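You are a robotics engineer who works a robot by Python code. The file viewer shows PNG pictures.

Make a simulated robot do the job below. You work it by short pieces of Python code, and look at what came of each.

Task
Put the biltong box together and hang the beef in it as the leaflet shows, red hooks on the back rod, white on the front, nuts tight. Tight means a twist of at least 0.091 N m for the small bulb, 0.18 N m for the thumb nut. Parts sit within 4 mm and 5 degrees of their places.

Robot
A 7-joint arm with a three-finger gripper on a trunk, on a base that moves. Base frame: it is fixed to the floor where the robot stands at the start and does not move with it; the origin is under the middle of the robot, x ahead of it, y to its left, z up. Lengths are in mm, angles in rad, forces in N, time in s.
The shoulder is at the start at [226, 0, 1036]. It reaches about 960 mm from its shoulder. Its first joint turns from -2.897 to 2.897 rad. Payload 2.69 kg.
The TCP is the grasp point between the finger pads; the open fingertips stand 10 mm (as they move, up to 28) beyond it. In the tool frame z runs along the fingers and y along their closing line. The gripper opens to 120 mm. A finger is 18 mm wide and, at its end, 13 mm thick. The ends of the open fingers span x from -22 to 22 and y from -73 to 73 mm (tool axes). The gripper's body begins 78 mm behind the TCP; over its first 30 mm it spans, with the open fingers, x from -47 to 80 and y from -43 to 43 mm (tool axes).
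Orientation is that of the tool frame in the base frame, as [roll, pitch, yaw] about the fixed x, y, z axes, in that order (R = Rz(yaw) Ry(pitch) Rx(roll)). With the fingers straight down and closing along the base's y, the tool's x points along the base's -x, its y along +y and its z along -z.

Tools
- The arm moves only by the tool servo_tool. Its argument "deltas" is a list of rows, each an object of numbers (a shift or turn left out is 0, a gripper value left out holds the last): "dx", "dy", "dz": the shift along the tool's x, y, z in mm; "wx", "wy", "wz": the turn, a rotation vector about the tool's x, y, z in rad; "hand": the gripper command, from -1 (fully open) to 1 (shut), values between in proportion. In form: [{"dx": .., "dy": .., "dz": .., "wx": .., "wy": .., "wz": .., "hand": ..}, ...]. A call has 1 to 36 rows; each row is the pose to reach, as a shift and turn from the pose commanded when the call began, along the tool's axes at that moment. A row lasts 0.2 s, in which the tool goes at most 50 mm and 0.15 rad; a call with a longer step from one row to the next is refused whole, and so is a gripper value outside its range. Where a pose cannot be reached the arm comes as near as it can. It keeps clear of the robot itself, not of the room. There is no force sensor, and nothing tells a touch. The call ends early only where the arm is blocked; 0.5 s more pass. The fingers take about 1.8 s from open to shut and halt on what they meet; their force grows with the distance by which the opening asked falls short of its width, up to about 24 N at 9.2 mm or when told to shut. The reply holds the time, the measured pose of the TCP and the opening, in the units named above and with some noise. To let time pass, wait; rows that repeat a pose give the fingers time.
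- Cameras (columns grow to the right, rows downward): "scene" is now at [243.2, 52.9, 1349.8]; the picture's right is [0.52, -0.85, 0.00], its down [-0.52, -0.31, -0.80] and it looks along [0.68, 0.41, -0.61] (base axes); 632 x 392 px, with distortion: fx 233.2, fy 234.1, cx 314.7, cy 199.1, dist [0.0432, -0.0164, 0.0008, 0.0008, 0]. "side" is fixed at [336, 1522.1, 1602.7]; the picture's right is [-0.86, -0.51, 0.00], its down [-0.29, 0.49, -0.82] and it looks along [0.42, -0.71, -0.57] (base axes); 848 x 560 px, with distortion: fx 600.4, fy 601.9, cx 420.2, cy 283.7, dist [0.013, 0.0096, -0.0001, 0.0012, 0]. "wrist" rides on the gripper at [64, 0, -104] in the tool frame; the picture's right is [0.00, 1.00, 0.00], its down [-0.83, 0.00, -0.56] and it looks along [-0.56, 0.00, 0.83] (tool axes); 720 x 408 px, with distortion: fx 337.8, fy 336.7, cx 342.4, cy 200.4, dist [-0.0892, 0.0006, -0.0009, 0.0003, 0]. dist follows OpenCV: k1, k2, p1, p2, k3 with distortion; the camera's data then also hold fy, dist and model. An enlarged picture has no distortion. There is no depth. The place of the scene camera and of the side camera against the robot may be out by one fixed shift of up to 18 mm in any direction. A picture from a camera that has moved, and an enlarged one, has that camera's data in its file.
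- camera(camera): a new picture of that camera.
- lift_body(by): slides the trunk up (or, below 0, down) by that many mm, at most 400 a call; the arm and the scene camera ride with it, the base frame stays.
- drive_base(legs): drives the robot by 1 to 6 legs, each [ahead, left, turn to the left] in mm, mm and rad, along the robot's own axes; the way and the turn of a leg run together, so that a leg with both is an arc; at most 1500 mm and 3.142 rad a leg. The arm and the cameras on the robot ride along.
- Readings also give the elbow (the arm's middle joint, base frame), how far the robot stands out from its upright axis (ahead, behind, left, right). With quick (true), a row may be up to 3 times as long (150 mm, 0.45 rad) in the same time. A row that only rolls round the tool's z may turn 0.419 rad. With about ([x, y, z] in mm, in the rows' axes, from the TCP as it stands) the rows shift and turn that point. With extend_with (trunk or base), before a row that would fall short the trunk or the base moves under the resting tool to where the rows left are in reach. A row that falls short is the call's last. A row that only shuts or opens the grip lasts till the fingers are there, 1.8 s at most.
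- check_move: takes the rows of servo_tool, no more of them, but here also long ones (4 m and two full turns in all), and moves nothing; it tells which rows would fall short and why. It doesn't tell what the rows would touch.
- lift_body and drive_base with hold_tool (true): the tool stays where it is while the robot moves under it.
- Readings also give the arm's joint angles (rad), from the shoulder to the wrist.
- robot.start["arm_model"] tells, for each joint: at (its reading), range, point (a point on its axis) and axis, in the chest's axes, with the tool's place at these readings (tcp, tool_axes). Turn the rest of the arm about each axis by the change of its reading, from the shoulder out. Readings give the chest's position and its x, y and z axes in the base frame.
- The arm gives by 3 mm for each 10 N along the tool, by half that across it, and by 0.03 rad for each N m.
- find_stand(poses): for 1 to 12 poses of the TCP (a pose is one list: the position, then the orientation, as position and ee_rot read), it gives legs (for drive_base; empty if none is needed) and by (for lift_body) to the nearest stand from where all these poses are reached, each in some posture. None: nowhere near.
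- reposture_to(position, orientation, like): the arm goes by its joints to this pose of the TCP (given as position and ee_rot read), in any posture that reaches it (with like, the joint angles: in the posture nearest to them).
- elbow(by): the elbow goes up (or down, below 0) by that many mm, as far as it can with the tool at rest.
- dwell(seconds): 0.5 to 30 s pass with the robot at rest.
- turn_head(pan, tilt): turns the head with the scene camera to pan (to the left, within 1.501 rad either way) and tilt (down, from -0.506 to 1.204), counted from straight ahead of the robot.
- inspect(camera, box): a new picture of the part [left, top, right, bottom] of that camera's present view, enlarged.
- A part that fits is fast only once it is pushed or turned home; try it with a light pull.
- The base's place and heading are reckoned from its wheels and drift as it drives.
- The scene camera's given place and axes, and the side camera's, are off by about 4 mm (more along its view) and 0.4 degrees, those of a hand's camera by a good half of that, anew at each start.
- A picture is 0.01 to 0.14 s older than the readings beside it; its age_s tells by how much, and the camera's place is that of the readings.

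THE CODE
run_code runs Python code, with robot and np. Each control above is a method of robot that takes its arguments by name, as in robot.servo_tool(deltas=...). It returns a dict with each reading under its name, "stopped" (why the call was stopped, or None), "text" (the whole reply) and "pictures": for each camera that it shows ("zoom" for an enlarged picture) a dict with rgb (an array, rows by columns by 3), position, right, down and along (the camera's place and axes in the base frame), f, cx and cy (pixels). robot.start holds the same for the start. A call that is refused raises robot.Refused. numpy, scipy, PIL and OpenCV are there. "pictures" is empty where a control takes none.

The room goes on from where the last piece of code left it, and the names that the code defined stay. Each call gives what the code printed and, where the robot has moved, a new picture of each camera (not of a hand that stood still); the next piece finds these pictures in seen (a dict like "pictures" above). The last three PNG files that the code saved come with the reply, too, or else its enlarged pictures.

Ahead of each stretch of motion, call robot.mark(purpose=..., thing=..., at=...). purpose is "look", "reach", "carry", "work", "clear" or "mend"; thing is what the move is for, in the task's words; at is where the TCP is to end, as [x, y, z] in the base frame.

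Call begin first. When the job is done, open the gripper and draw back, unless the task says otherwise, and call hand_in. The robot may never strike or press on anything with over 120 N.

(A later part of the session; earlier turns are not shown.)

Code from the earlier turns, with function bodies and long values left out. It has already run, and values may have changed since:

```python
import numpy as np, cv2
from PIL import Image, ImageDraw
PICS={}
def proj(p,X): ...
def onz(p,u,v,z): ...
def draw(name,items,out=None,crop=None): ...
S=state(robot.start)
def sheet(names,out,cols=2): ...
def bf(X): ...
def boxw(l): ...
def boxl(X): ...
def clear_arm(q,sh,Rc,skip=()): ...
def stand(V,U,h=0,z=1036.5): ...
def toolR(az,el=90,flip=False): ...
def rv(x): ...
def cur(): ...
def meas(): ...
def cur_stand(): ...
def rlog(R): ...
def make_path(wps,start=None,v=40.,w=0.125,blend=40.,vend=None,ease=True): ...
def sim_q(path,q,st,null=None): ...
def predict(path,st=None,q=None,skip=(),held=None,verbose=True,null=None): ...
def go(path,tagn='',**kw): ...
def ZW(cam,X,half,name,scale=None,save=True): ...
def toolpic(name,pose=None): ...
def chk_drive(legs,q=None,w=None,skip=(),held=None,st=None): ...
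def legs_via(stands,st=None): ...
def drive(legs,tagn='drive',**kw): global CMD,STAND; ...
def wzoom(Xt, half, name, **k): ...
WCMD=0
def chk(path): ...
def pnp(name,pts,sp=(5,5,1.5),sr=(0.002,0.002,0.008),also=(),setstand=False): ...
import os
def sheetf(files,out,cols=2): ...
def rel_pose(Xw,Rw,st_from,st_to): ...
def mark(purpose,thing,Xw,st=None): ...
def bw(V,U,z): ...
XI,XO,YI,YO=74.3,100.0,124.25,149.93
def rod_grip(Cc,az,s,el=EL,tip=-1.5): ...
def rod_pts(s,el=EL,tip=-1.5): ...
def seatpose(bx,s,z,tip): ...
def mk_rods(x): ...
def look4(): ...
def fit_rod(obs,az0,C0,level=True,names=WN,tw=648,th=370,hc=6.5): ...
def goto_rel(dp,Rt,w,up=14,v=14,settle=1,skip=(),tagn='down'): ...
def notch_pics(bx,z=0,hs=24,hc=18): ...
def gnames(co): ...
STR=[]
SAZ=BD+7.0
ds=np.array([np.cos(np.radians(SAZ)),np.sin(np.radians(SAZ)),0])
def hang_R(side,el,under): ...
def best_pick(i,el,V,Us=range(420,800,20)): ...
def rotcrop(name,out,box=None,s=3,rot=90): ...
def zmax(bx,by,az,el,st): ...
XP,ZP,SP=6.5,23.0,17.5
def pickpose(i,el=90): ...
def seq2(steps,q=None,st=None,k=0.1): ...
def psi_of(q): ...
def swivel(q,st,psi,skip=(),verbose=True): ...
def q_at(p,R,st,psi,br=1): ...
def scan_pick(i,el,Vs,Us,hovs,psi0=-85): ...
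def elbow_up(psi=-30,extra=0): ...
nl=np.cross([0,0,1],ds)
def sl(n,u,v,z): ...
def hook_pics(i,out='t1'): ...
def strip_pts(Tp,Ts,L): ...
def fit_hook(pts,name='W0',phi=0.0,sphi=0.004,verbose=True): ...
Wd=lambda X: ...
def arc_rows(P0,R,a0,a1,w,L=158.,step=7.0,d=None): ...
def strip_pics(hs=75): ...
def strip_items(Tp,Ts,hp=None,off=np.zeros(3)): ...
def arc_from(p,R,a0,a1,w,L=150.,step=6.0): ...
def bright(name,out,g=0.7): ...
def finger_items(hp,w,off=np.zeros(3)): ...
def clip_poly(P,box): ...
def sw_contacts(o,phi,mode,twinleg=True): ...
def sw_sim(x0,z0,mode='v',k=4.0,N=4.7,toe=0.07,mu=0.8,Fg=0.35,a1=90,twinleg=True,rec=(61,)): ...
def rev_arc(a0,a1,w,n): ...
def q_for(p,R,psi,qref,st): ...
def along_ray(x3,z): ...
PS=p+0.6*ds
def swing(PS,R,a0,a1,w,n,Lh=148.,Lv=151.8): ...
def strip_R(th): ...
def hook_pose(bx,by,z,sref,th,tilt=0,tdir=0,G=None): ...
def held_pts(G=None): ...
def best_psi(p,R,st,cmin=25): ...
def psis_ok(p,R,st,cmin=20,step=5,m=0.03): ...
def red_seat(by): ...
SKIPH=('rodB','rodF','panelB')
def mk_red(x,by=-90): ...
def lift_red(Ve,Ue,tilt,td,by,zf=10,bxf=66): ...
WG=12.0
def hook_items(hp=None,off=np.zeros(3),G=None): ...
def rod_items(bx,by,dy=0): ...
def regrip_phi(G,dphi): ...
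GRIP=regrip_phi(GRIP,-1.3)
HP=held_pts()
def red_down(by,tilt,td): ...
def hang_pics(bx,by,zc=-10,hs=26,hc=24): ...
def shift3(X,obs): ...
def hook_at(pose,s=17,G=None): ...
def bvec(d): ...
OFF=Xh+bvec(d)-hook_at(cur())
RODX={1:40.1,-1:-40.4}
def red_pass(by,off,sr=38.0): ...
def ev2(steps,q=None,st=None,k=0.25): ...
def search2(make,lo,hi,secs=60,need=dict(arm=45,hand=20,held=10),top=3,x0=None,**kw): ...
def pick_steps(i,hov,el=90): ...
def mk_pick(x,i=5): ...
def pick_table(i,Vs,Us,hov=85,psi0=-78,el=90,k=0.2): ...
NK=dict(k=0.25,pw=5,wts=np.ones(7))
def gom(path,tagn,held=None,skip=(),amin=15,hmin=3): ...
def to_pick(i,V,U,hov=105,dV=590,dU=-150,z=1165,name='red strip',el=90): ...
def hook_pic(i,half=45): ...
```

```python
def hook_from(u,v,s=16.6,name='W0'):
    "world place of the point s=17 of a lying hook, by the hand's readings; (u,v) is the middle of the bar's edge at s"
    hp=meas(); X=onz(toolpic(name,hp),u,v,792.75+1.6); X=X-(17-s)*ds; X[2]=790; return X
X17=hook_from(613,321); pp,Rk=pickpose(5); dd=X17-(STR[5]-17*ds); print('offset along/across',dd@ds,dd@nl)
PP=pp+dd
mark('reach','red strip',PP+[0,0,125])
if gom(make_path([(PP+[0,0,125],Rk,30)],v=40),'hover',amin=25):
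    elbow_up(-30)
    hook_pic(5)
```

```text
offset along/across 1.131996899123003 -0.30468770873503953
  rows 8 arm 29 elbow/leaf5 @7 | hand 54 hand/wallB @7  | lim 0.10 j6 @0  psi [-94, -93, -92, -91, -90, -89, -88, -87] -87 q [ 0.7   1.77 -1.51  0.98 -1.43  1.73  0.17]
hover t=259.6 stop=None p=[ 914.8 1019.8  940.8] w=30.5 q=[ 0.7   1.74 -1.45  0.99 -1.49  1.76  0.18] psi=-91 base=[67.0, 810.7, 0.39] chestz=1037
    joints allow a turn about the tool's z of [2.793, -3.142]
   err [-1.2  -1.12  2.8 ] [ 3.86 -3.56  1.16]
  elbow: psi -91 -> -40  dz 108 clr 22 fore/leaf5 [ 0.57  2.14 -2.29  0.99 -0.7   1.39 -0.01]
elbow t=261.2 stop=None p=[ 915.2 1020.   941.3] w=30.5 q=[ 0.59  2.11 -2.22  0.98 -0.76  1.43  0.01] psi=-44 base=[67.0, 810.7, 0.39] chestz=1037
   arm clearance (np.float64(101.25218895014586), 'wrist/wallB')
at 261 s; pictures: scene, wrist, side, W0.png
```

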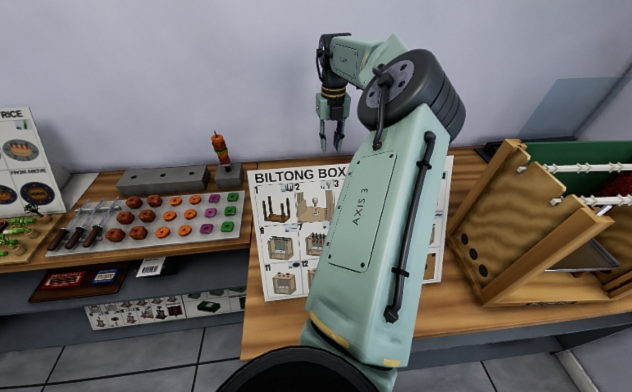

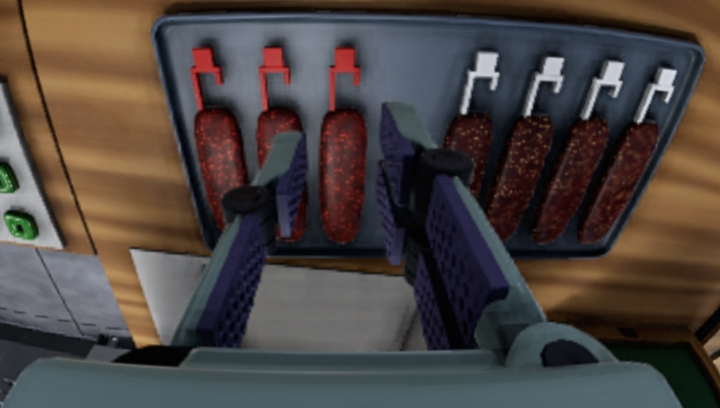

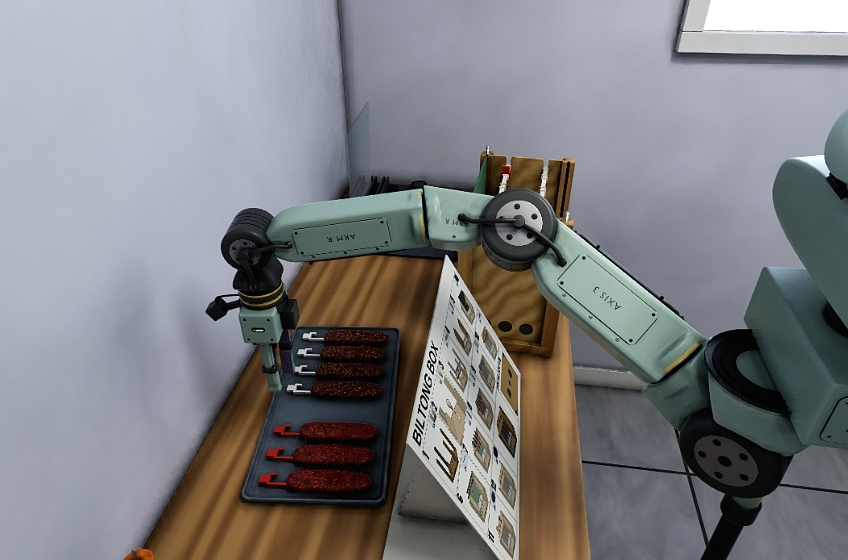

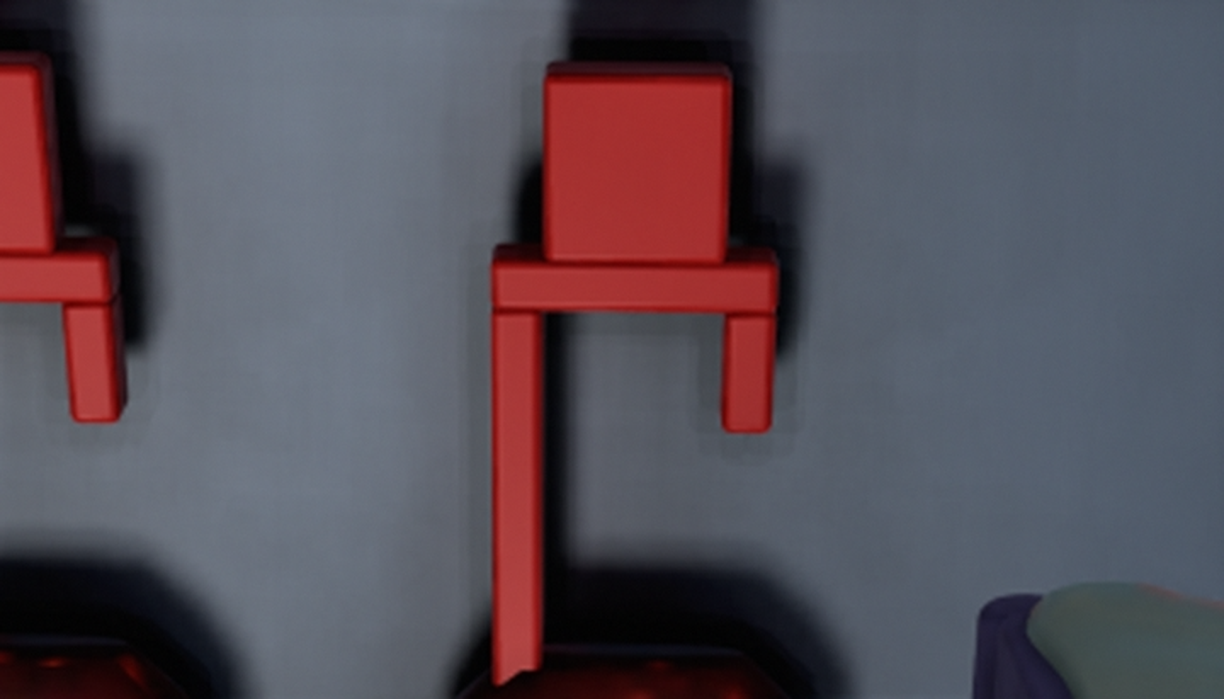

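```python
XP=4.2
def aim_pick(u,v,up,tagn='down',w=29.0,el=90,vv=26):
    global PP
    X17=hook_from(u,v); hp=meas(); p,R=cur(); Rk=toolR(SAZ-0.3,el)
    goal=X17-Rk@[XP,0,ZP]+[0,0,1.6]          # wanted reading of the TCP at the pinch
    d=goal-hp[0]; print('  to go: along %.1f across %.1f down %.1f'%(d@ds,d@nl,-d[2]))
    PP=p+d; Rc=rv(0.6*rlog(Rk@hp[1].T))@R
    wps=[(PP+[0,0,up],Rc,w)] if up>0 else [(PP+[0,0,7],Rc,w),(PP,Rc,w)]
    return make_path(wps,v=vv,blend=4)
path=aim_pick(635,312,16)
mark('reach','red strip',PP)
gom(path,'down',skip=('bench',),amin=25)
print(clear_arm(S['q'],*cur_stand(),()))
wzoom(np.array([2,0,34.]),80,'W0',scale=1.7)
```

```text
to go: along 0.7 across -0.7 down 126.7
  rows 6 arm 18 fore/leaf5 @5 | hand 53 hand/wallB @5  | lim 0.10 j2 @0  psi [-49, -52, -56, -59, -61, -64] -64 q [ 0.69  1.83 -1.95  1.08 -1.15  1.37  0.16]
NOT RUN {'arm': np.float64(18.035153085158754), 'hand': np.float64(53.223333349585786), 'held': 1000000000.0, 'short': np.float64(0.002413251444295635), 'lim': np.float64(0.10126312141342453)}
(np.float64(101.25218895014586), 'wrist/wallB')
at 261 s; pictures: W0.png
```

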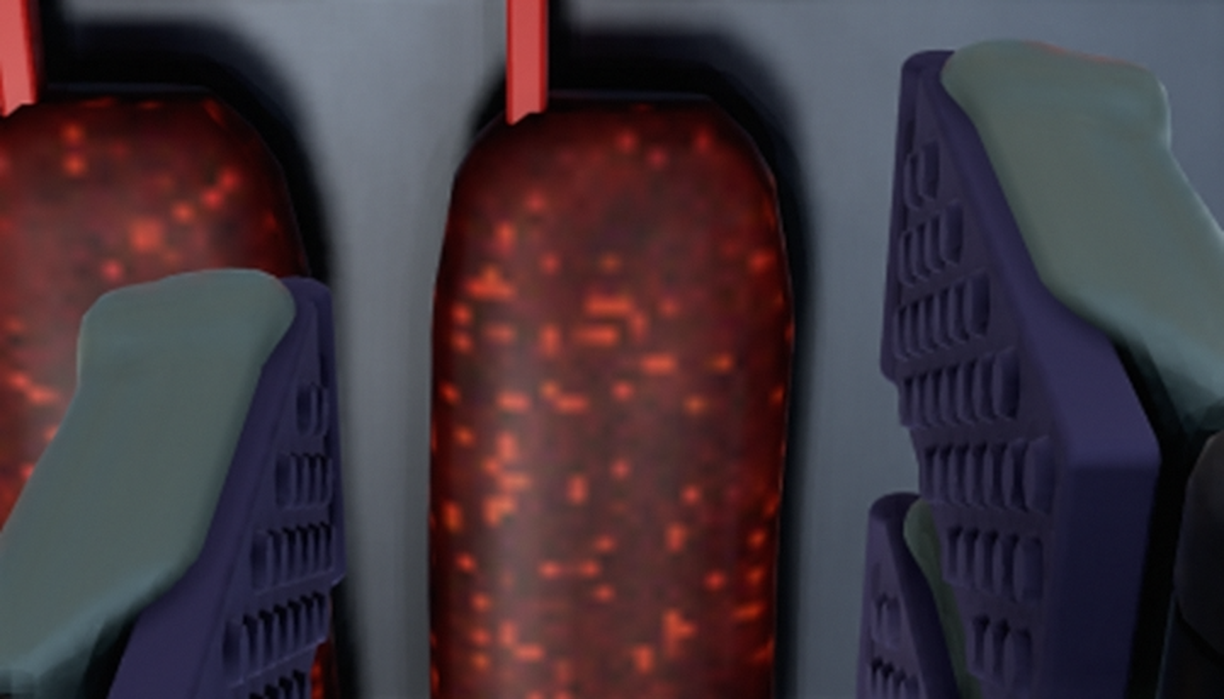

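```python
Rc=path[-1][1]
path=make_path([(PP+[0,0,32],Rc,29.0)],v=30)
if gom(path,'down',skip=('bench',),amin=25):
    print(clear_arm(S['q'],*cur_stand(),()))
    elbow_up(-30)
    hook_pic(5,60)
```

```text
rows 5 arm 33 fore/leaf5 @4 | hand 53 hand/wallB @4  | lim 0.10 j2 @0  psi [-49, -52, -56, -59, -61] -61 q [ 0.68  1.87 -1.98  1.07 -1.1   1.38  0.15]
down t=262.7 stop=None p=[ 917.4 1021.4  846.6] w=29.3 q=[ 0.65  1.92 -2.08  1.06 -1.    1.34  0.12] psi=-55 base=[67.0, 810.7, 0.39] chestz=1037
    joints allow a turn about the tool's z of [2.967, -3.142]
   err [0.43 0.73 3.3 ] [1.56 3.64 3.78]
(np.float64(44.60266418137144), 'fore/leaf5')
  elbow: psi -55 -> -31  dz 43 clr 45 fore/leaf5 [ 0.5   2.08 -2.51  1.06 -0.59  1.19 -0.04]
elbow t=263.8 stop=None p=[ 917.5 1021.   846.2] w=29.3 q=[ 0.52  2.07 -2.47  1.06 -0.63  1.19 -0.02] psi=-33 base=[67.0, 810.7, 0.39] chestz=1037
   arm clearance (np.float64(78.42716332669465), 'fore/leaf5')
at 264 s; pictures: scene, wrist, side, W0.png
```

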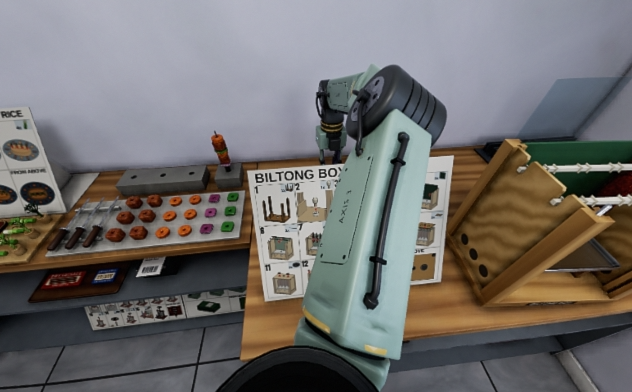

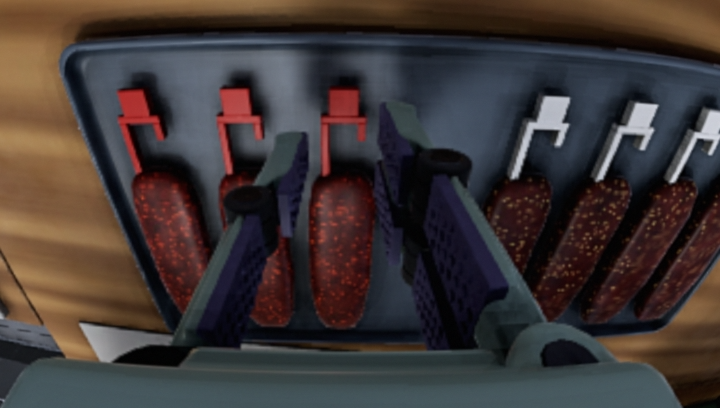

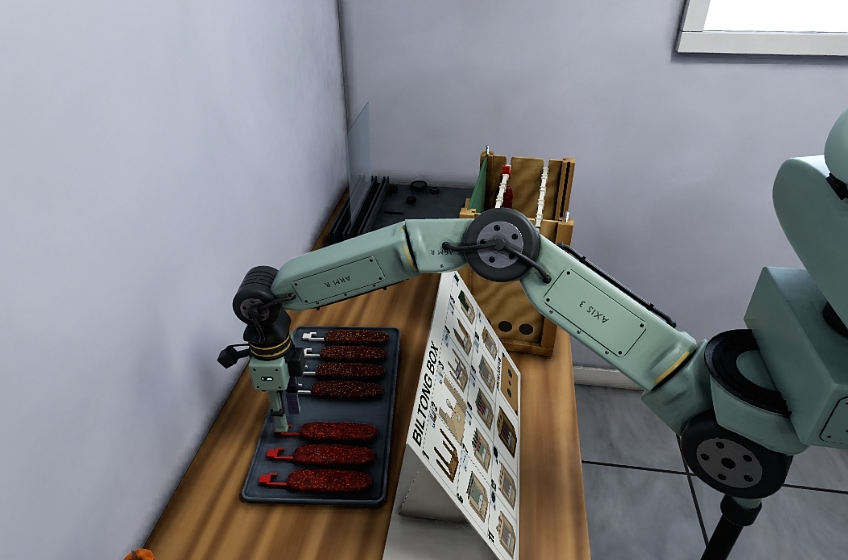

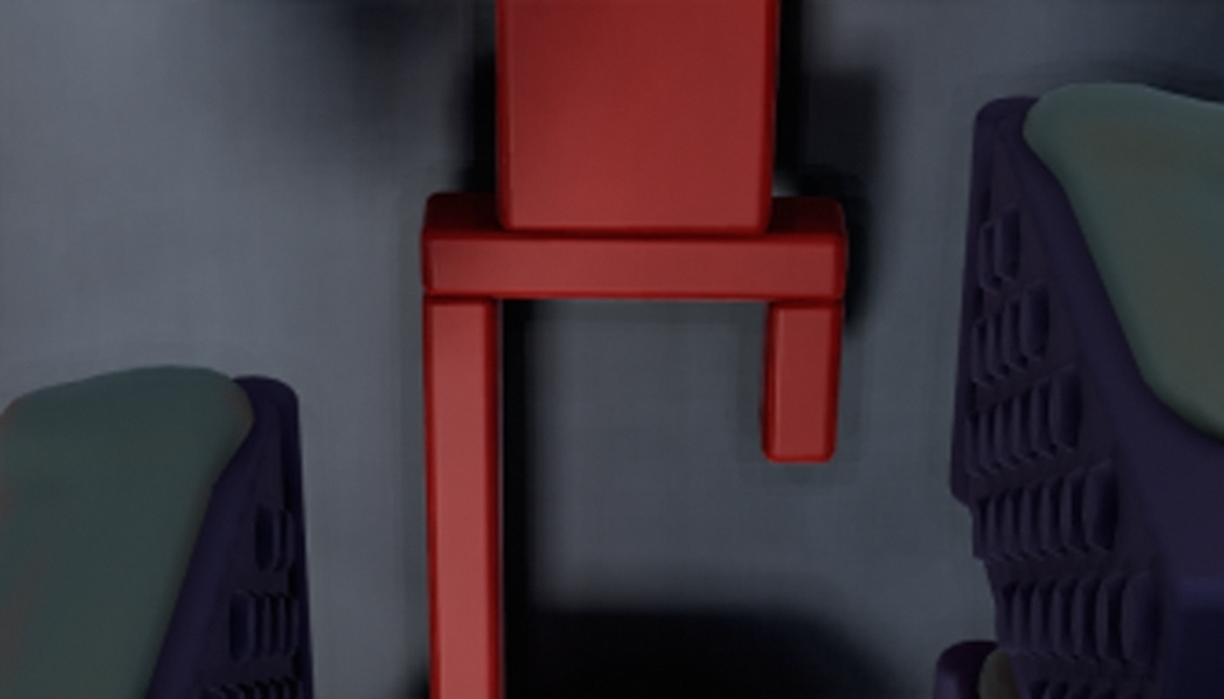

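```python
x,_=fit_hook([((13,-10.9,2.75),420,232),((13,10.9,2.75),849,236),((16.6,-10.9,2.75),423,297),((16.6,10.9,2.75),845,302),((25.5,6.95,2.75),763,464),((25.5,10.9,2.75),836,464)],'W0')
print('by readings z',meas()[0][2]-1.6-790)
path=aim_pick(634,299,0,vv=16)
mark('reach','red strip',PP)
gom(path,'down',skip=('bench',),amin=25)
wzoom(np.array([2,0,24.]),80,'W0',scale=1.7)
```

```text
pivot in tool [ 3.76  0.35 52.95] yaw 0.4 phi -0.0 res 1.5
by readings z 54.60000000000002
  to go: along -0.9 across -0.3 down 31.6
  rows 4 arm 32 fore/leaf5 @3 | hand 53 hand/wallB @0  | lim 0.13 j2 @0  psi [-39, -44, -48, -52] -52 q [ 0.64  1.91 -2.16  1.08 -0.97  1.26  0.12]
down t=265.0 stop=None p=[ 915.8 1020.1  814.9] w=29.3 q=[ 0.55  2.   -2.39  1.07 -0.74  1.18  0.02] psi=-38 base=[67.0, 810.7, 0.39] chestz=1037
    joints allow a turn about the tool's z of [2.967, -3.142]
   err [-0.5   0.12  3.2 ] [2.69 3.59 4.41]
at 265 s; pictures: scene, wrist, side, W0.png
```

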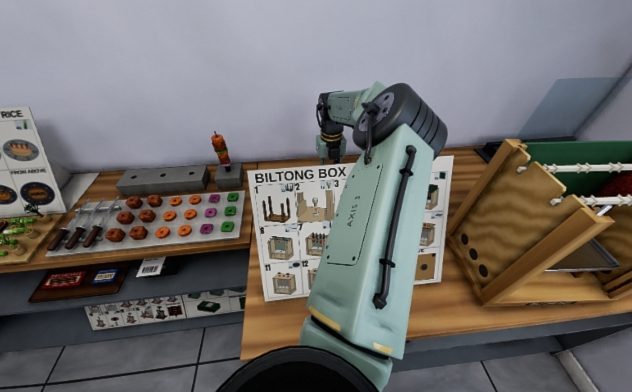

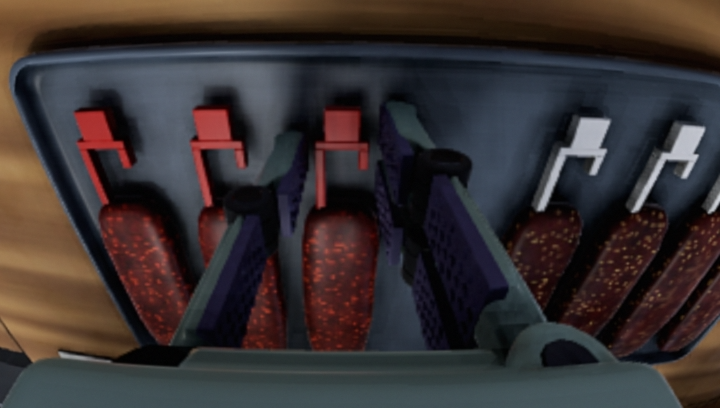

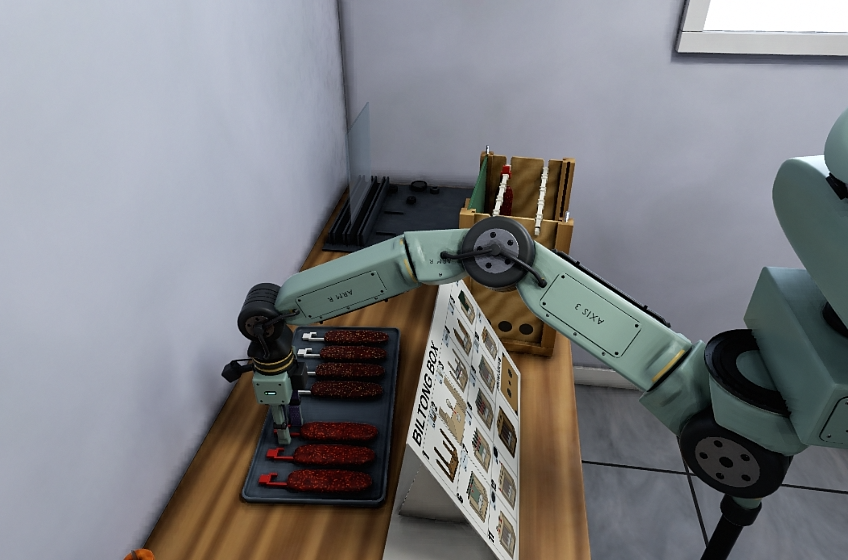

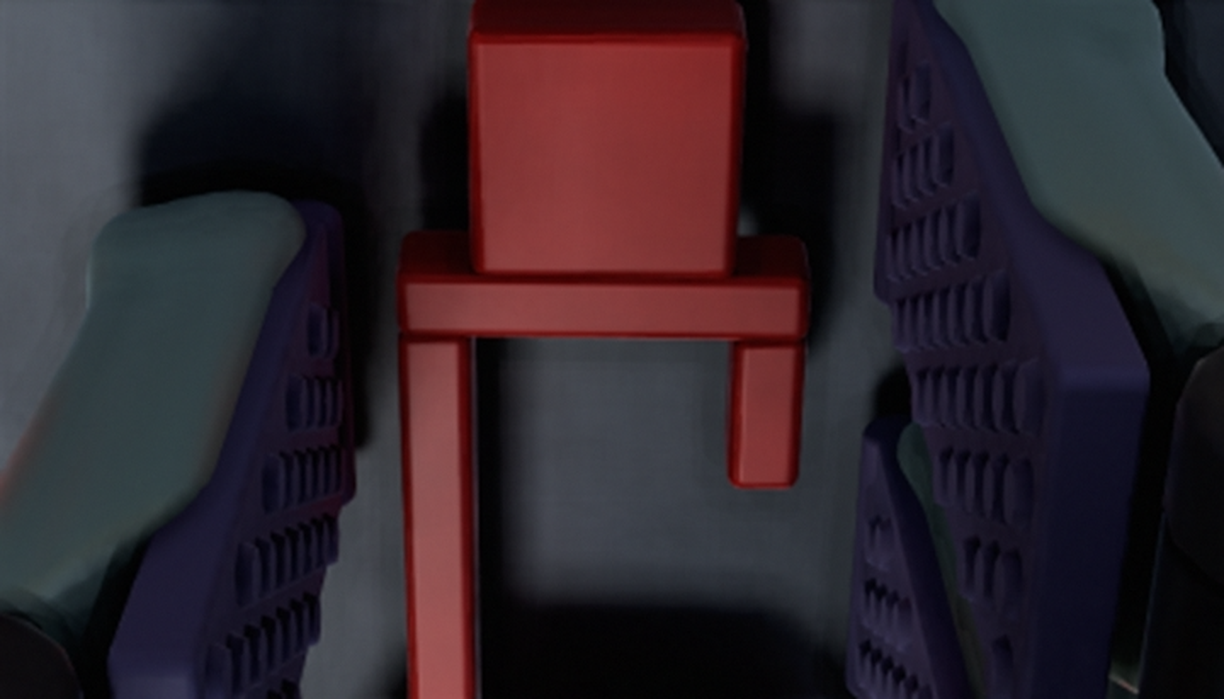

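```python
def pinch_swing(name,shift=0.0):
    global PS
    p,R=cur(); PS=p+shift*ds
    path=([(PS,R,WCMD)] if shift else [])+[(PS,R,20.0)]+swing(PS,R,0,90,20.0,14)
    predict(path,skip=('bench',),null=dict(NK,k=0.2))
    o=sim_q(path,S['q'],cur_stand(),dict(NK,k=0.2)); cl=[int(clear_arm(a[0],*cur_stand(),())[0]) for a in o]; print('  ',cl)
    if min(cl[3:])<20 or not chk(path): print('NOT RUN'); return False
    mark('carry',name,path[-1][0]); r=go(path,'swing'); print(clear_arm(S['q'],*cur_stand(),()))
    wzoom(np.array([-6,0,18.]),80,'W0',scale=1.7)
    hp=meas(); ZW('side',hp[0]+hp[1]@[-6,0,25],26,'A0',scale=0.76,save=False); ZW('side',hp[0]+hp[1]@[-6,0,95],85,'A1',scale=0.76,save=False); sheet(['A0','A1'],'t1')
    return r
pinch_swing('red strip')
```

```text
rows 15 arm 47 fore/leaf5 @0 | hand 51 hand/leaf5 @14  | lim 0.13 j2 @9  psi [-42, -49, -54, -58, -62, -66, -69, -73] -73 q [ 1.17  2.   -1.54  1.65 -1.15  1.56  0.36]
   [47, 52, 59, 66, 73, 80, 87, 94, 100, 106, 109, 105, 95, 86, 78]
swing t=268.7 stop=None p=[786.8 946.1 965.8] w=22.1 q=[ 1.16  1.92 -1.47  1.65 -1.21  1.64  0.4 ] psi=-79 base=[67.0, 810.7, 0.39] chestz=1037
    joints allow a turn about the tool's z of [2.618, -3.316]
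   err [-0.84 -0.75  2.3 ] [ 1.78  0.76 -4.59]
(np.float64(61.55967699193398), 'elbow/postFL')
t1 tile 644 429
at 269 s; pictures: scene, wrist, side, W0.png, t1.png
```

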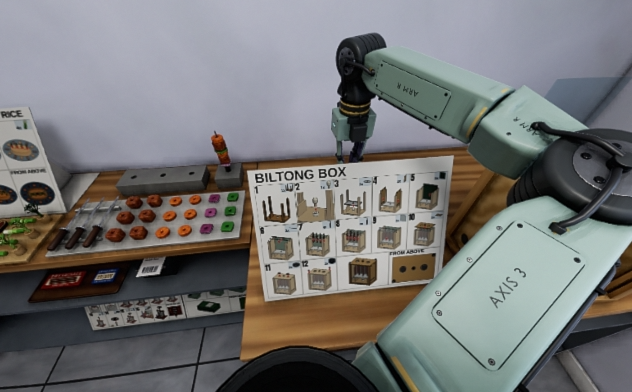

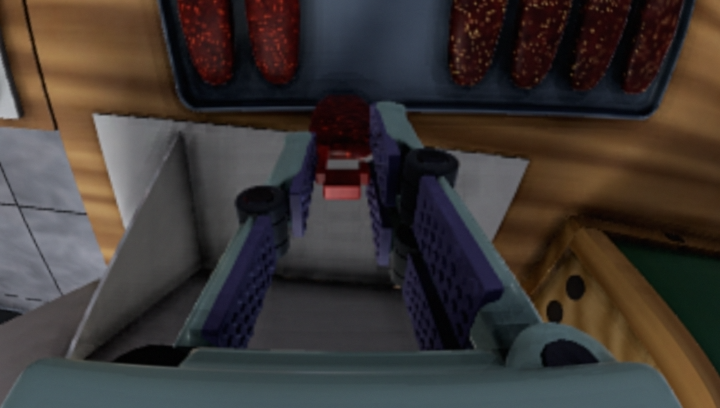

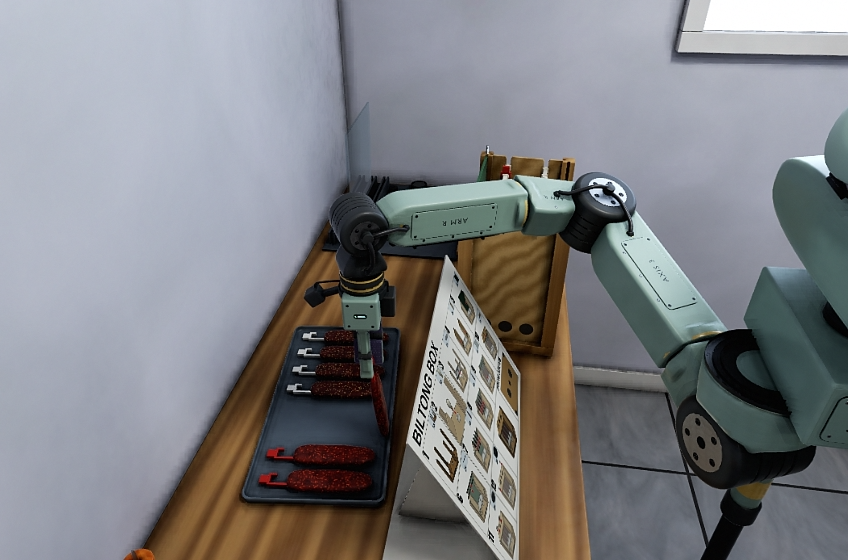

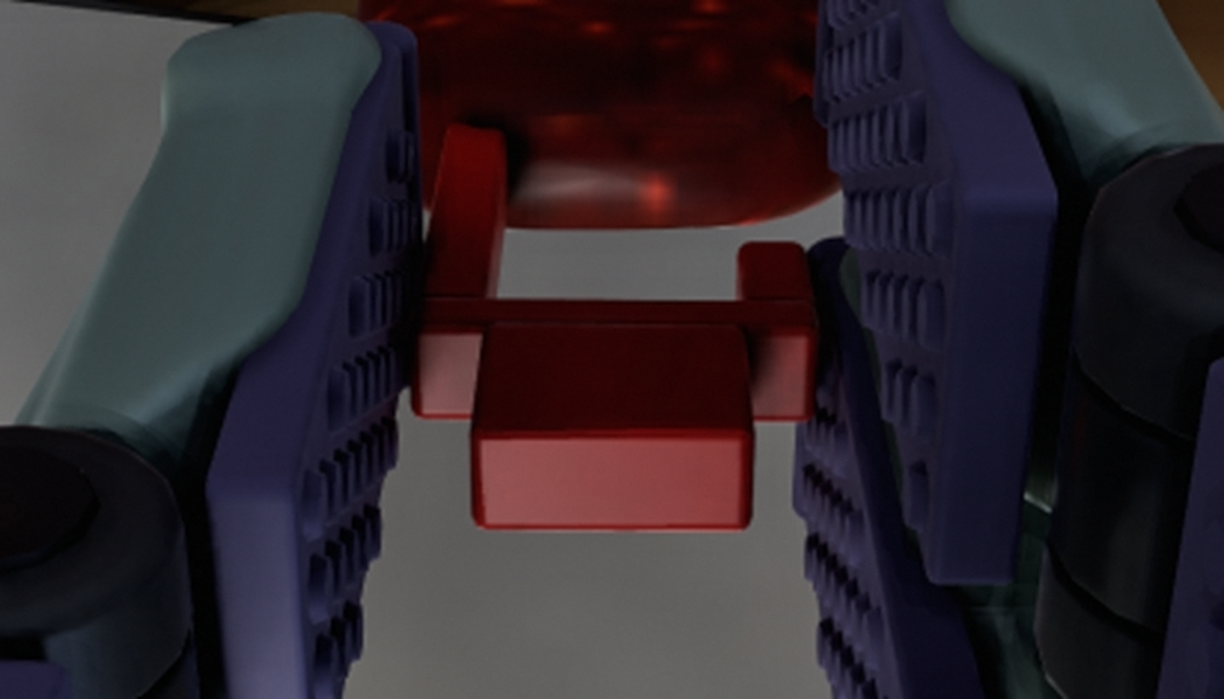

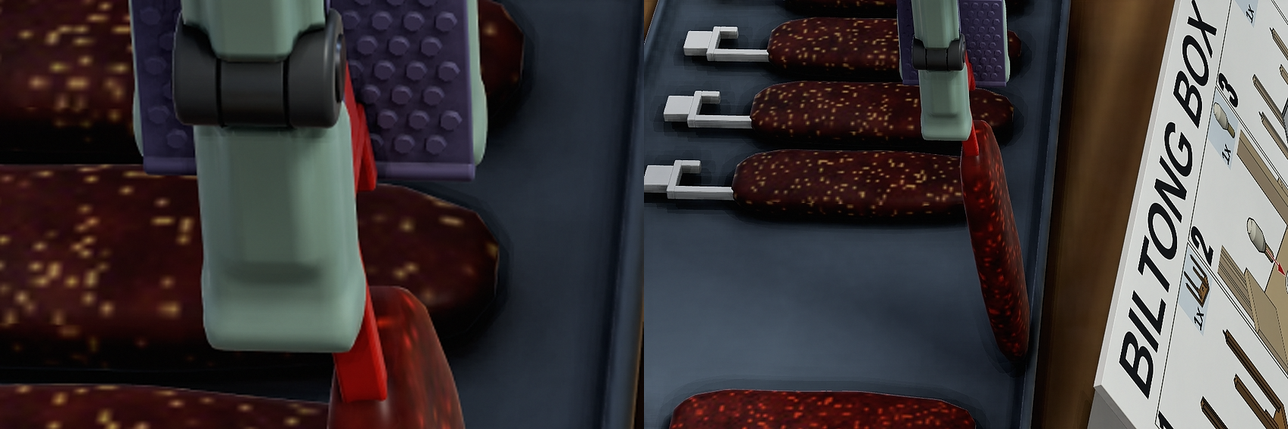

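```python
def fit_grip(P,dphi=-1.3):
    "P: tab top back-left, back-right, front-left, front-right, bar right back, bar right front, bar left front, leg end inner, leg end outer"
    global GRIP,HP
    L=[(0,-6.9,-2.75),(0,6.9,-2.75),(0,-6.9,2.75),(0,6.9,2.75),(13,10.9,-2.75),(13,10.9,2.75),(13,-10.9,2.75),(25.5,6.95,-2.75),(25.5,10.9,-2.75)]
    x,G=fit_hook([(a,*b) for a,b in zip(L,P)],'W0',phi=1.5,sphi=1)
    GRIP=regrip_phi(G,dphi); HP=held_pts(); print('  leg end',[(GRIP[0]+GRIP[1]@[25.5,10.9,t]).round(1) for t in (-2.75,2.75)])
fit_grip([(471,433),(754,433),(473,530),(751,530),(816,327),(811,422),(412,419),(737,240),(805,242)])
```

```text
pivot in tool [-6.21 -0.07 19.34] yaw -0.2 phi 84.1 res 2.5
  leg end [array([-4.3, 10.9, 28.1]), array([-9.8, 10.9, 27.4])]
at 269 s; pictures: none, as the robot has not moved
```

```python
def lift_drive(by,V,U,tilt,td,bxf,name,zf=14,th=0):
    st0=cur_stand(); ste=stand(V,U,0,st0[0][2]); pe,Re=hook_pose(bxf,by,zf,181,th,tilt,td); p2,R2=rel_pose(pe,Re,st0,ste); p,R=cur()
    path=[(p,R,WG)]+make_path([(p+[0,0,50]+8*ds,R,WG),(p2,R2,WG)],v=34,blend=40); path=[(a,b,WG) for a,b,c in path]
    mark('carry',name,pe)
    if not gom(path,'lift',held=HP,skip=('bench',),amin=15): return False
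    L=legs_via([(V,U)]); chk_drive(L,held=HP)
    if chk_drive.res<9: print('NOT DRIVEN'); return False
    return not drive(L).get('stopped')
def post_edges(sx,sy):
    x0,x1=sorted((sx*XI,sx*XO)); y0,y1=sorted((sy*YI,sy*YO)); E=[((x0,y0,0),(x0,y1,0)),((x1,y0,0),(x1,y1,0)),((x0,y0,0),(x1,y0,0)),((x0,y1,0),(x1,y1,0))]
    E+=[((x0,y0,0),(x0,y0,-14)),((x0,y1,0),(x0,y1,-14))]; return E
def edge_shift(name,edges,rng=70,clip=12.):
    P=PICS[name]; s=P['scale']; im=cv2.GaussianBlur(P['rgb'].astype(np.float32),(0,0),1.2); gx=cv2.Sobel(im,cv2.CV_32F,1,0)/8; gy=cv2.Sobel(im,cv2.CV_32F,0,1)/8; H,W=im.shape[:2]
    r=int(rng/s); sc=np.zeros((2*r+1,2*r+1),np.float32); n=0
    for a,b in edges:
        ua,ub=(proj(name,a)[0]+0.5)/s-0.5,(proj(name,b)[0]+0.5)/s-0.5; L=np.linalg.norm(ub-ua); nr=np.array([-(ub-ua)[1],(ub-ua)[0]])/L
        G=np.sqrt(np.minimum(np.linalg.norm(gx*nr[0]+gy*nr[1],axis=2),clip)); Gp=np.pad(G,r+400)
        for t in np.linspace(0.05,0.95,max(int(L/4),4)):
            u,v=np.round(ua+t*(ub-ua)).astype(int)
            if -300<u<W+300 and -300<v<H+300: sc+=Gp[v+400:v+400+2*r+1,u+400:u+400+2*r+1]; n+=1
    sc=cv2.GaussianBlur(sc,(0,0),1.0); y,x=np.unravel_index(sc.argmax(),sc.shape); return np.array([x-r,y-r])*s,sc.max()/n
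def auto_stand(use=(0,1,2,3),rng=70):
    sg_=[(-1,-1),(1,-1),(-1,1),(1,1)]; pts=[]; 
    for i in use:
        sx,sy=sg_[i]; n='B%d'%i; ZW('scene',boxw([87*sx,137*sy,0]),24,n,scale=1.02,save=False)
        E=[(boxw(a),boxw(b)) for a,b in post_edges(sx,sy)]; d,q=edge_shift(n,E,rng); print('  ',n,d.round(),round(float(q),2),end='')
        for a,b in E[:2]:
            for X in (a,b): pts.append((X,*(proj(n,X)[0]+d),n))
    print(); ns=['B%d'%i for i in use]; pnp(ns[0],pts,also=tuple(ns[1:]),setstand=True)
    for i in use:
        n='B%d'%i; draw(n,[([boxw(a),boxw(b)],'lime') for a,b in post_edges(*sg_[i])],out=n+'d')
    ims=[Image.open('B%dd.png'%i).resize((322,198),Image.LANCZOS) for i in use]; o=Image.new('RGB',(322*len(ims),198))
    for k,im in enumerate(ims): o.paste(im,(322*k,0)); os.remove('B%dd.png'%use[k])
    o.save('posts.png'); print('  stand',bf(cur_stand()[0]))
def foot_pic():
    hp=meas(); foot=hook_at(hp,181); print('  foot by readings',boxl(foot)); ZW('side',foot+[0,0,20],60,'A1',scale=1.0,save=False); draw('A1',strip_items(*GRIP,hp),out='A1d')
if lift_drive(-30,385,325,20,-20,68,'red strip'):
    auto_stand(); foot_pic()
```

```text
rows 12 arm 58 elbow/postFL @0 | hand 51 hand/leaf5 @0 | held 30 leaf0 @0 | lim 0.00 j2 @10  psi [-79, -81, -82, -84, -86, -90] -92 q [ 1.2   2.16 -0.94  1.38 -1.35  1.87  0.46]
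lift t=271.9 stop=None p=[ 783.6  924.9 1273.8] w=22.1 q=[ 1.17  2.13 -0.9   1.37 -1.4   1.91  0.47] psi=-96 base=[67.0, 810.7, 0.39] chestz=1037
    joints allow a turn about the tool's z of [0.349, -3.491]
   err [ 0.94 -1.49  1.15] [3.38 0.7  2.77]
  drive: arm 106 elbow/studFL @2 | hand 159 finger/postBL @5 | held 16 panelB @8 | base 75 end shoulder [385. 325.] 0.0
drive t=275.4 stop=None p=[ 746.7  484.1 1276.2] w=22.1 q=[ 1.17  2.13 -0.9   1.37 -1.4   1.91  0.47] psi=-96 base=[29.1, 363.1, 0.396] chestz=1037
   shoulder [ 386.55  330.27 1036.8 ] heading 0.2
   B0 [-29.  -8.] 3.09   B1 [-22.  -4.] 3.06   B2 [-16.  -8.] 3.09   B3 [-16.  -5.] 3.35
  pnp [-2.   -1.67  0.53] [-1.74  0.01 -2.79] res px 1.5
  stand [ 384.06  329.48 1036.8 ]
  foot by readings [ 67.01 -25.07  17.43]
at 275 s; pictures: scene, wrist, side, posts.png, A1d.png
```

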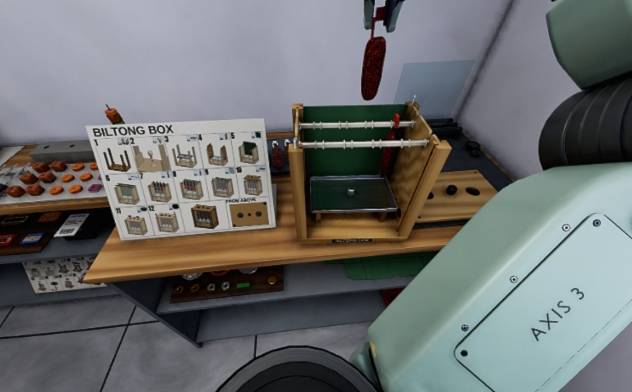

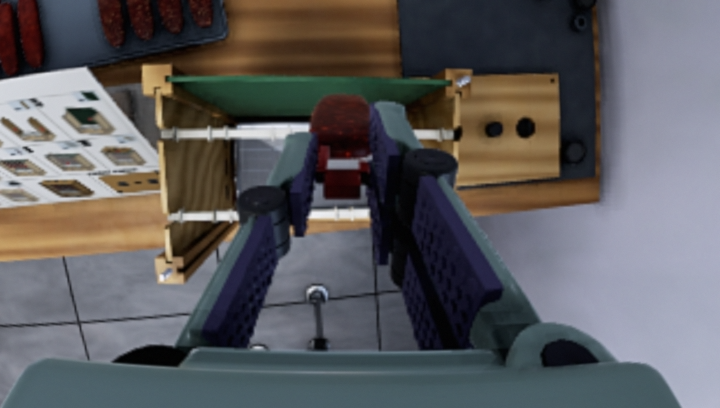

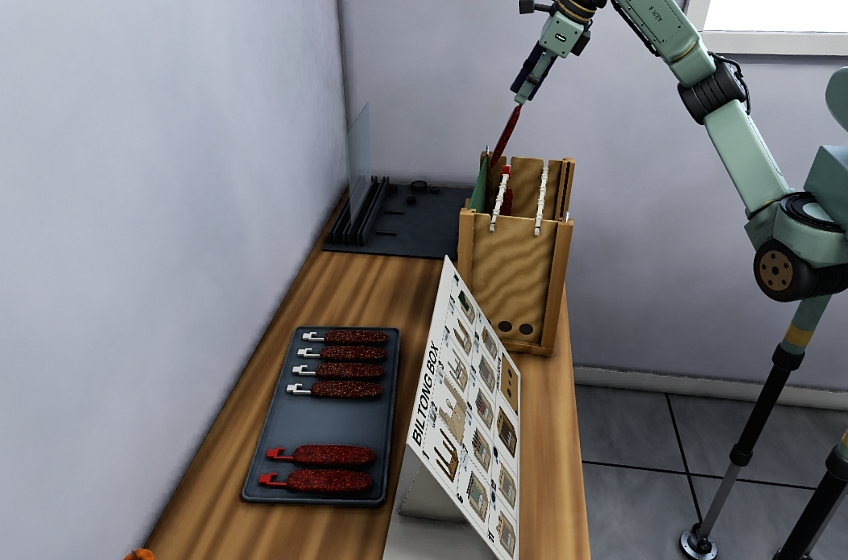

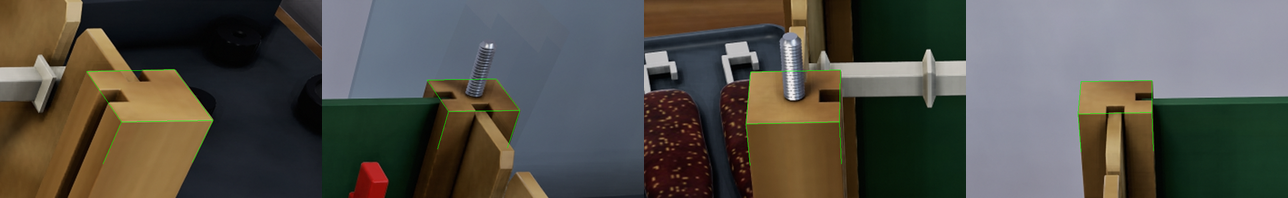

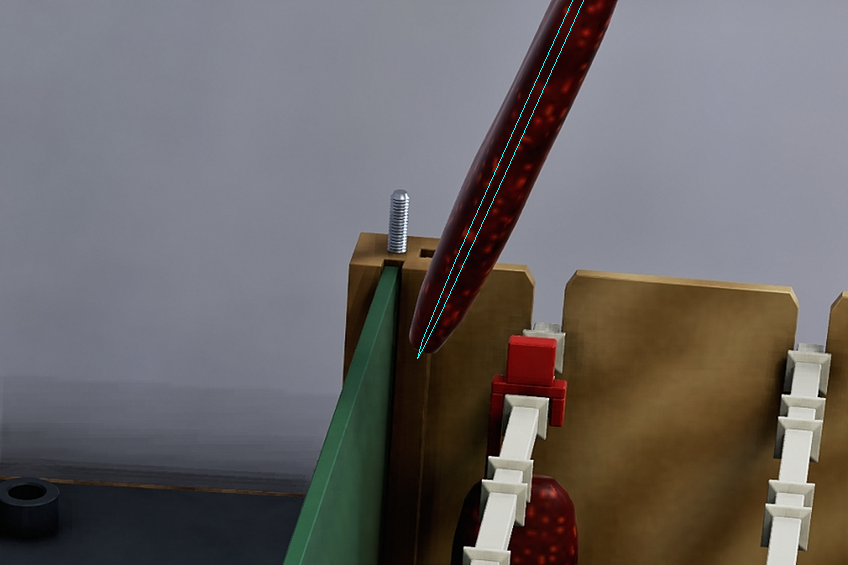

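```python
def red_down(by,tilt,td):
    return [(*hook_pose(69,by,-25,181,0,tilt*0.62,td),WG),(*hook_pose(67,by,-75,181,-5,tilt*0.15,td),WG),(*hook_pose(62,by+1,-26,57,-20),WG)]
def hang_pics(bx,by,zc=-10,hs=26,hc=24,dx=8):
    hp=meas(); X=boxw([bx+dx,by,zc]); it=hook_items(hp)[:2]+rod_items(bx,by)
    ZW('side',X,hs,'A0',scale=0.76,save=False); ZW('scene',X,hc,'B0',scale=1.02,save=False)
    draw('A0',it,out='A0d'); draw('B0',it,out='B0d'); sheetf(['A0d','B0d'],'t1')
    print('hook s=17 by readings',boxl(hook_at(hp)))
path=make_path(red_down(-30,20,-20),v=24,blend=25)
mark('carry','red strip',path[-1][0])
gom(path,'down',held=HP)
hang_pics(40.1,-30,0,22,20,14)
```

```text
rows 9 arm 134 fore/postFR @8 | hand 11 finger/panelB @8 | held 6 rodB @8 | lim 0.04 j2 @0  psi [-96, -95, -95, -94, -93, -91, -90, -89, -88] -88 q [ 1.05  2.01 -1.27  1.25 -1.3   1.88  0.73]
down t=278.3 stop=None p=[ 804.9  479.4 1121.2] w=22.1 q=[ 1.03  1.96 -1.2   1.26 -1.37  1.93  0.75] psi=-93 base=[29.1, 363.3, 0.396] chestz=1038
    joints allow a turn about the tool's z of [2.269, -3.665]
   err [-1.23  2.24  2.61] [-0.7  -0.95 -1.34]
t1 tile 645 429
hook s=17 by readings [ 61.57 -26.5   16.61]
at 278 s; pictures: scene, wrist, side, t1.png
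```

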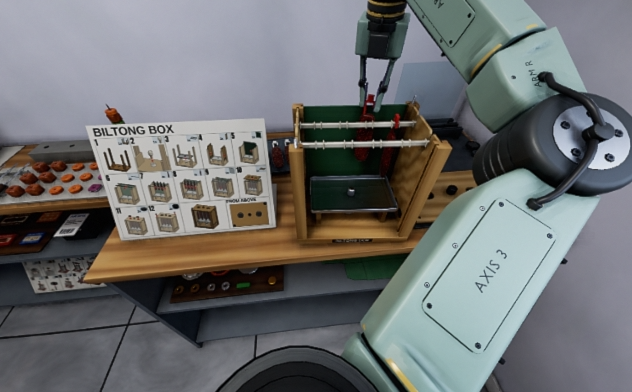

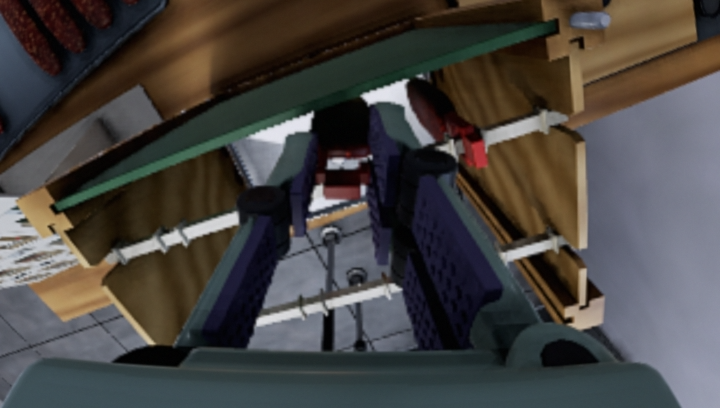

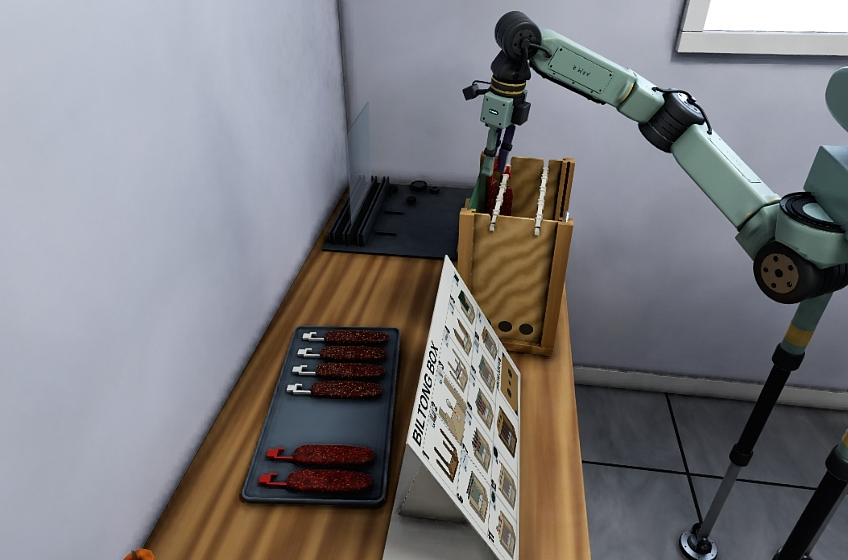

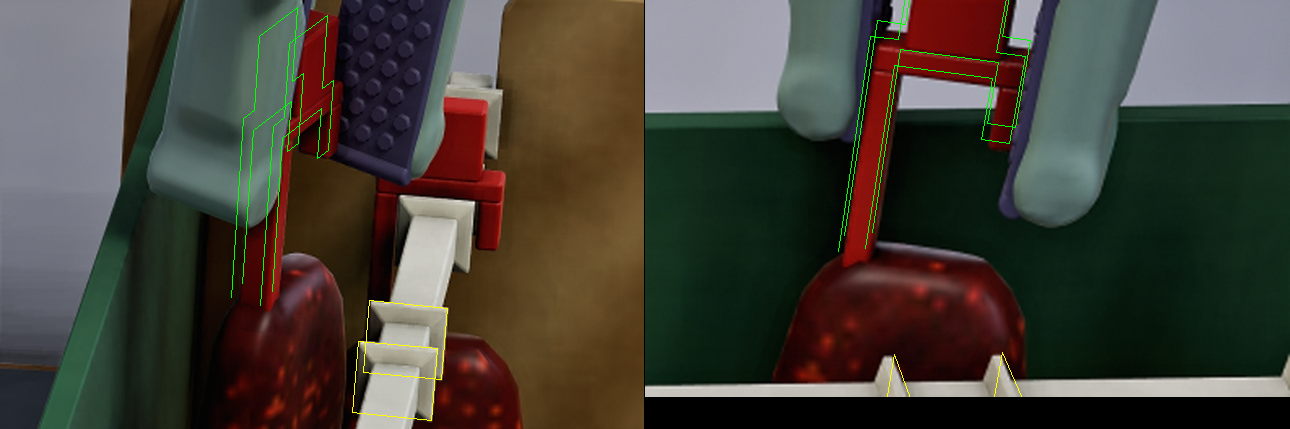

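```python
def true_off(obs):
    global OFF
    hp=meas(); Xh=hook_at(hp); d=shift3(Xh,obs); OFF=Xh+bvec(d)-hook_at(cur()); print('  true hook',boxl(Xh+bvec(d)),'true-cmd',boxl(boxw([0,0,0])+OFF))
def red_pass(by,off,sr=38.0):
    P=[hook_pose(58,by+4,-26,52,-21),hook_pose(57,by+8.3,-26,sr,-22),hook_pose(54,by+7.3,-26,sr,-36),hook_pose(51,by+5.8,-26,sr,-50),hook_pose(47,by+3,-26,sr,-70),hook_pose(43,by,-26,sr,-90),hook_pose(RODX[1]-0.4,by,-26,sr,-90)]
    return [(p_-off,R_,WG) for p_,R_ in P]
def pass_pics(bx,by):
    hp=meas(); it=hook_items(hp)[:2]+rod_items(bx,by)
    ZW('side',boxw([bx+3,by,-15]),22,'A0',scale=0.76,save=False); draw('A0',it,out='A0d')
    wzoom(np.array([-6,0,28.]),70,'W0',scale=0.9); sheetf(['A0d','W0'],'t1'); print('hook s=17 by readings',boxl(hook_at(hp)))
true_off([('A0',10,1),('B0',6,6)])
path=make_path(red_pass(-30,OFF),v=11,blend=2)
mark('carry','red strip',path[-1][0])
gom(path,'pass',skip=SKIPH)
pass_pics(40.1,-30)
```

```text
offset [-1.59 -0.57 -0.21] res [-0.1 -0.4 -0.1  0.3]
  true hook [ 59.98 -27.07  16.4 ] true-cmd [-2.02  1.93  2.4 ]
  rows 14 arm 121 fore/postFR @1 | hand 68 finger/postBR @6  | lim 0.09 j2 @12  psi [-92, -89, -85, -83, -81, -80, -79] -79 q [ 1.07  2.07 -1.39  1.31 -1.23  1.9   1.96]
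pass t=281.4 stop=None p=[ 786.5  467.1 1097.5] w=22.1 q=[ 1.05  2.02 -1.32  1.31 -1.31  1.95  1.98] psi=-84 base=[29.1, 363.3, 0.396] chestz=1038
    joints allow a turn about the tool's z of [1.047, -4.887]
   err [1.17 2.41 0.31] [-4.61 -1.89  2.52]
t1 tile 648 429
hook s=17 by readings [ 43.6  -30.12  -7.1 ]
at 281 s; pictures: scene, wrist, side, t1.png
```

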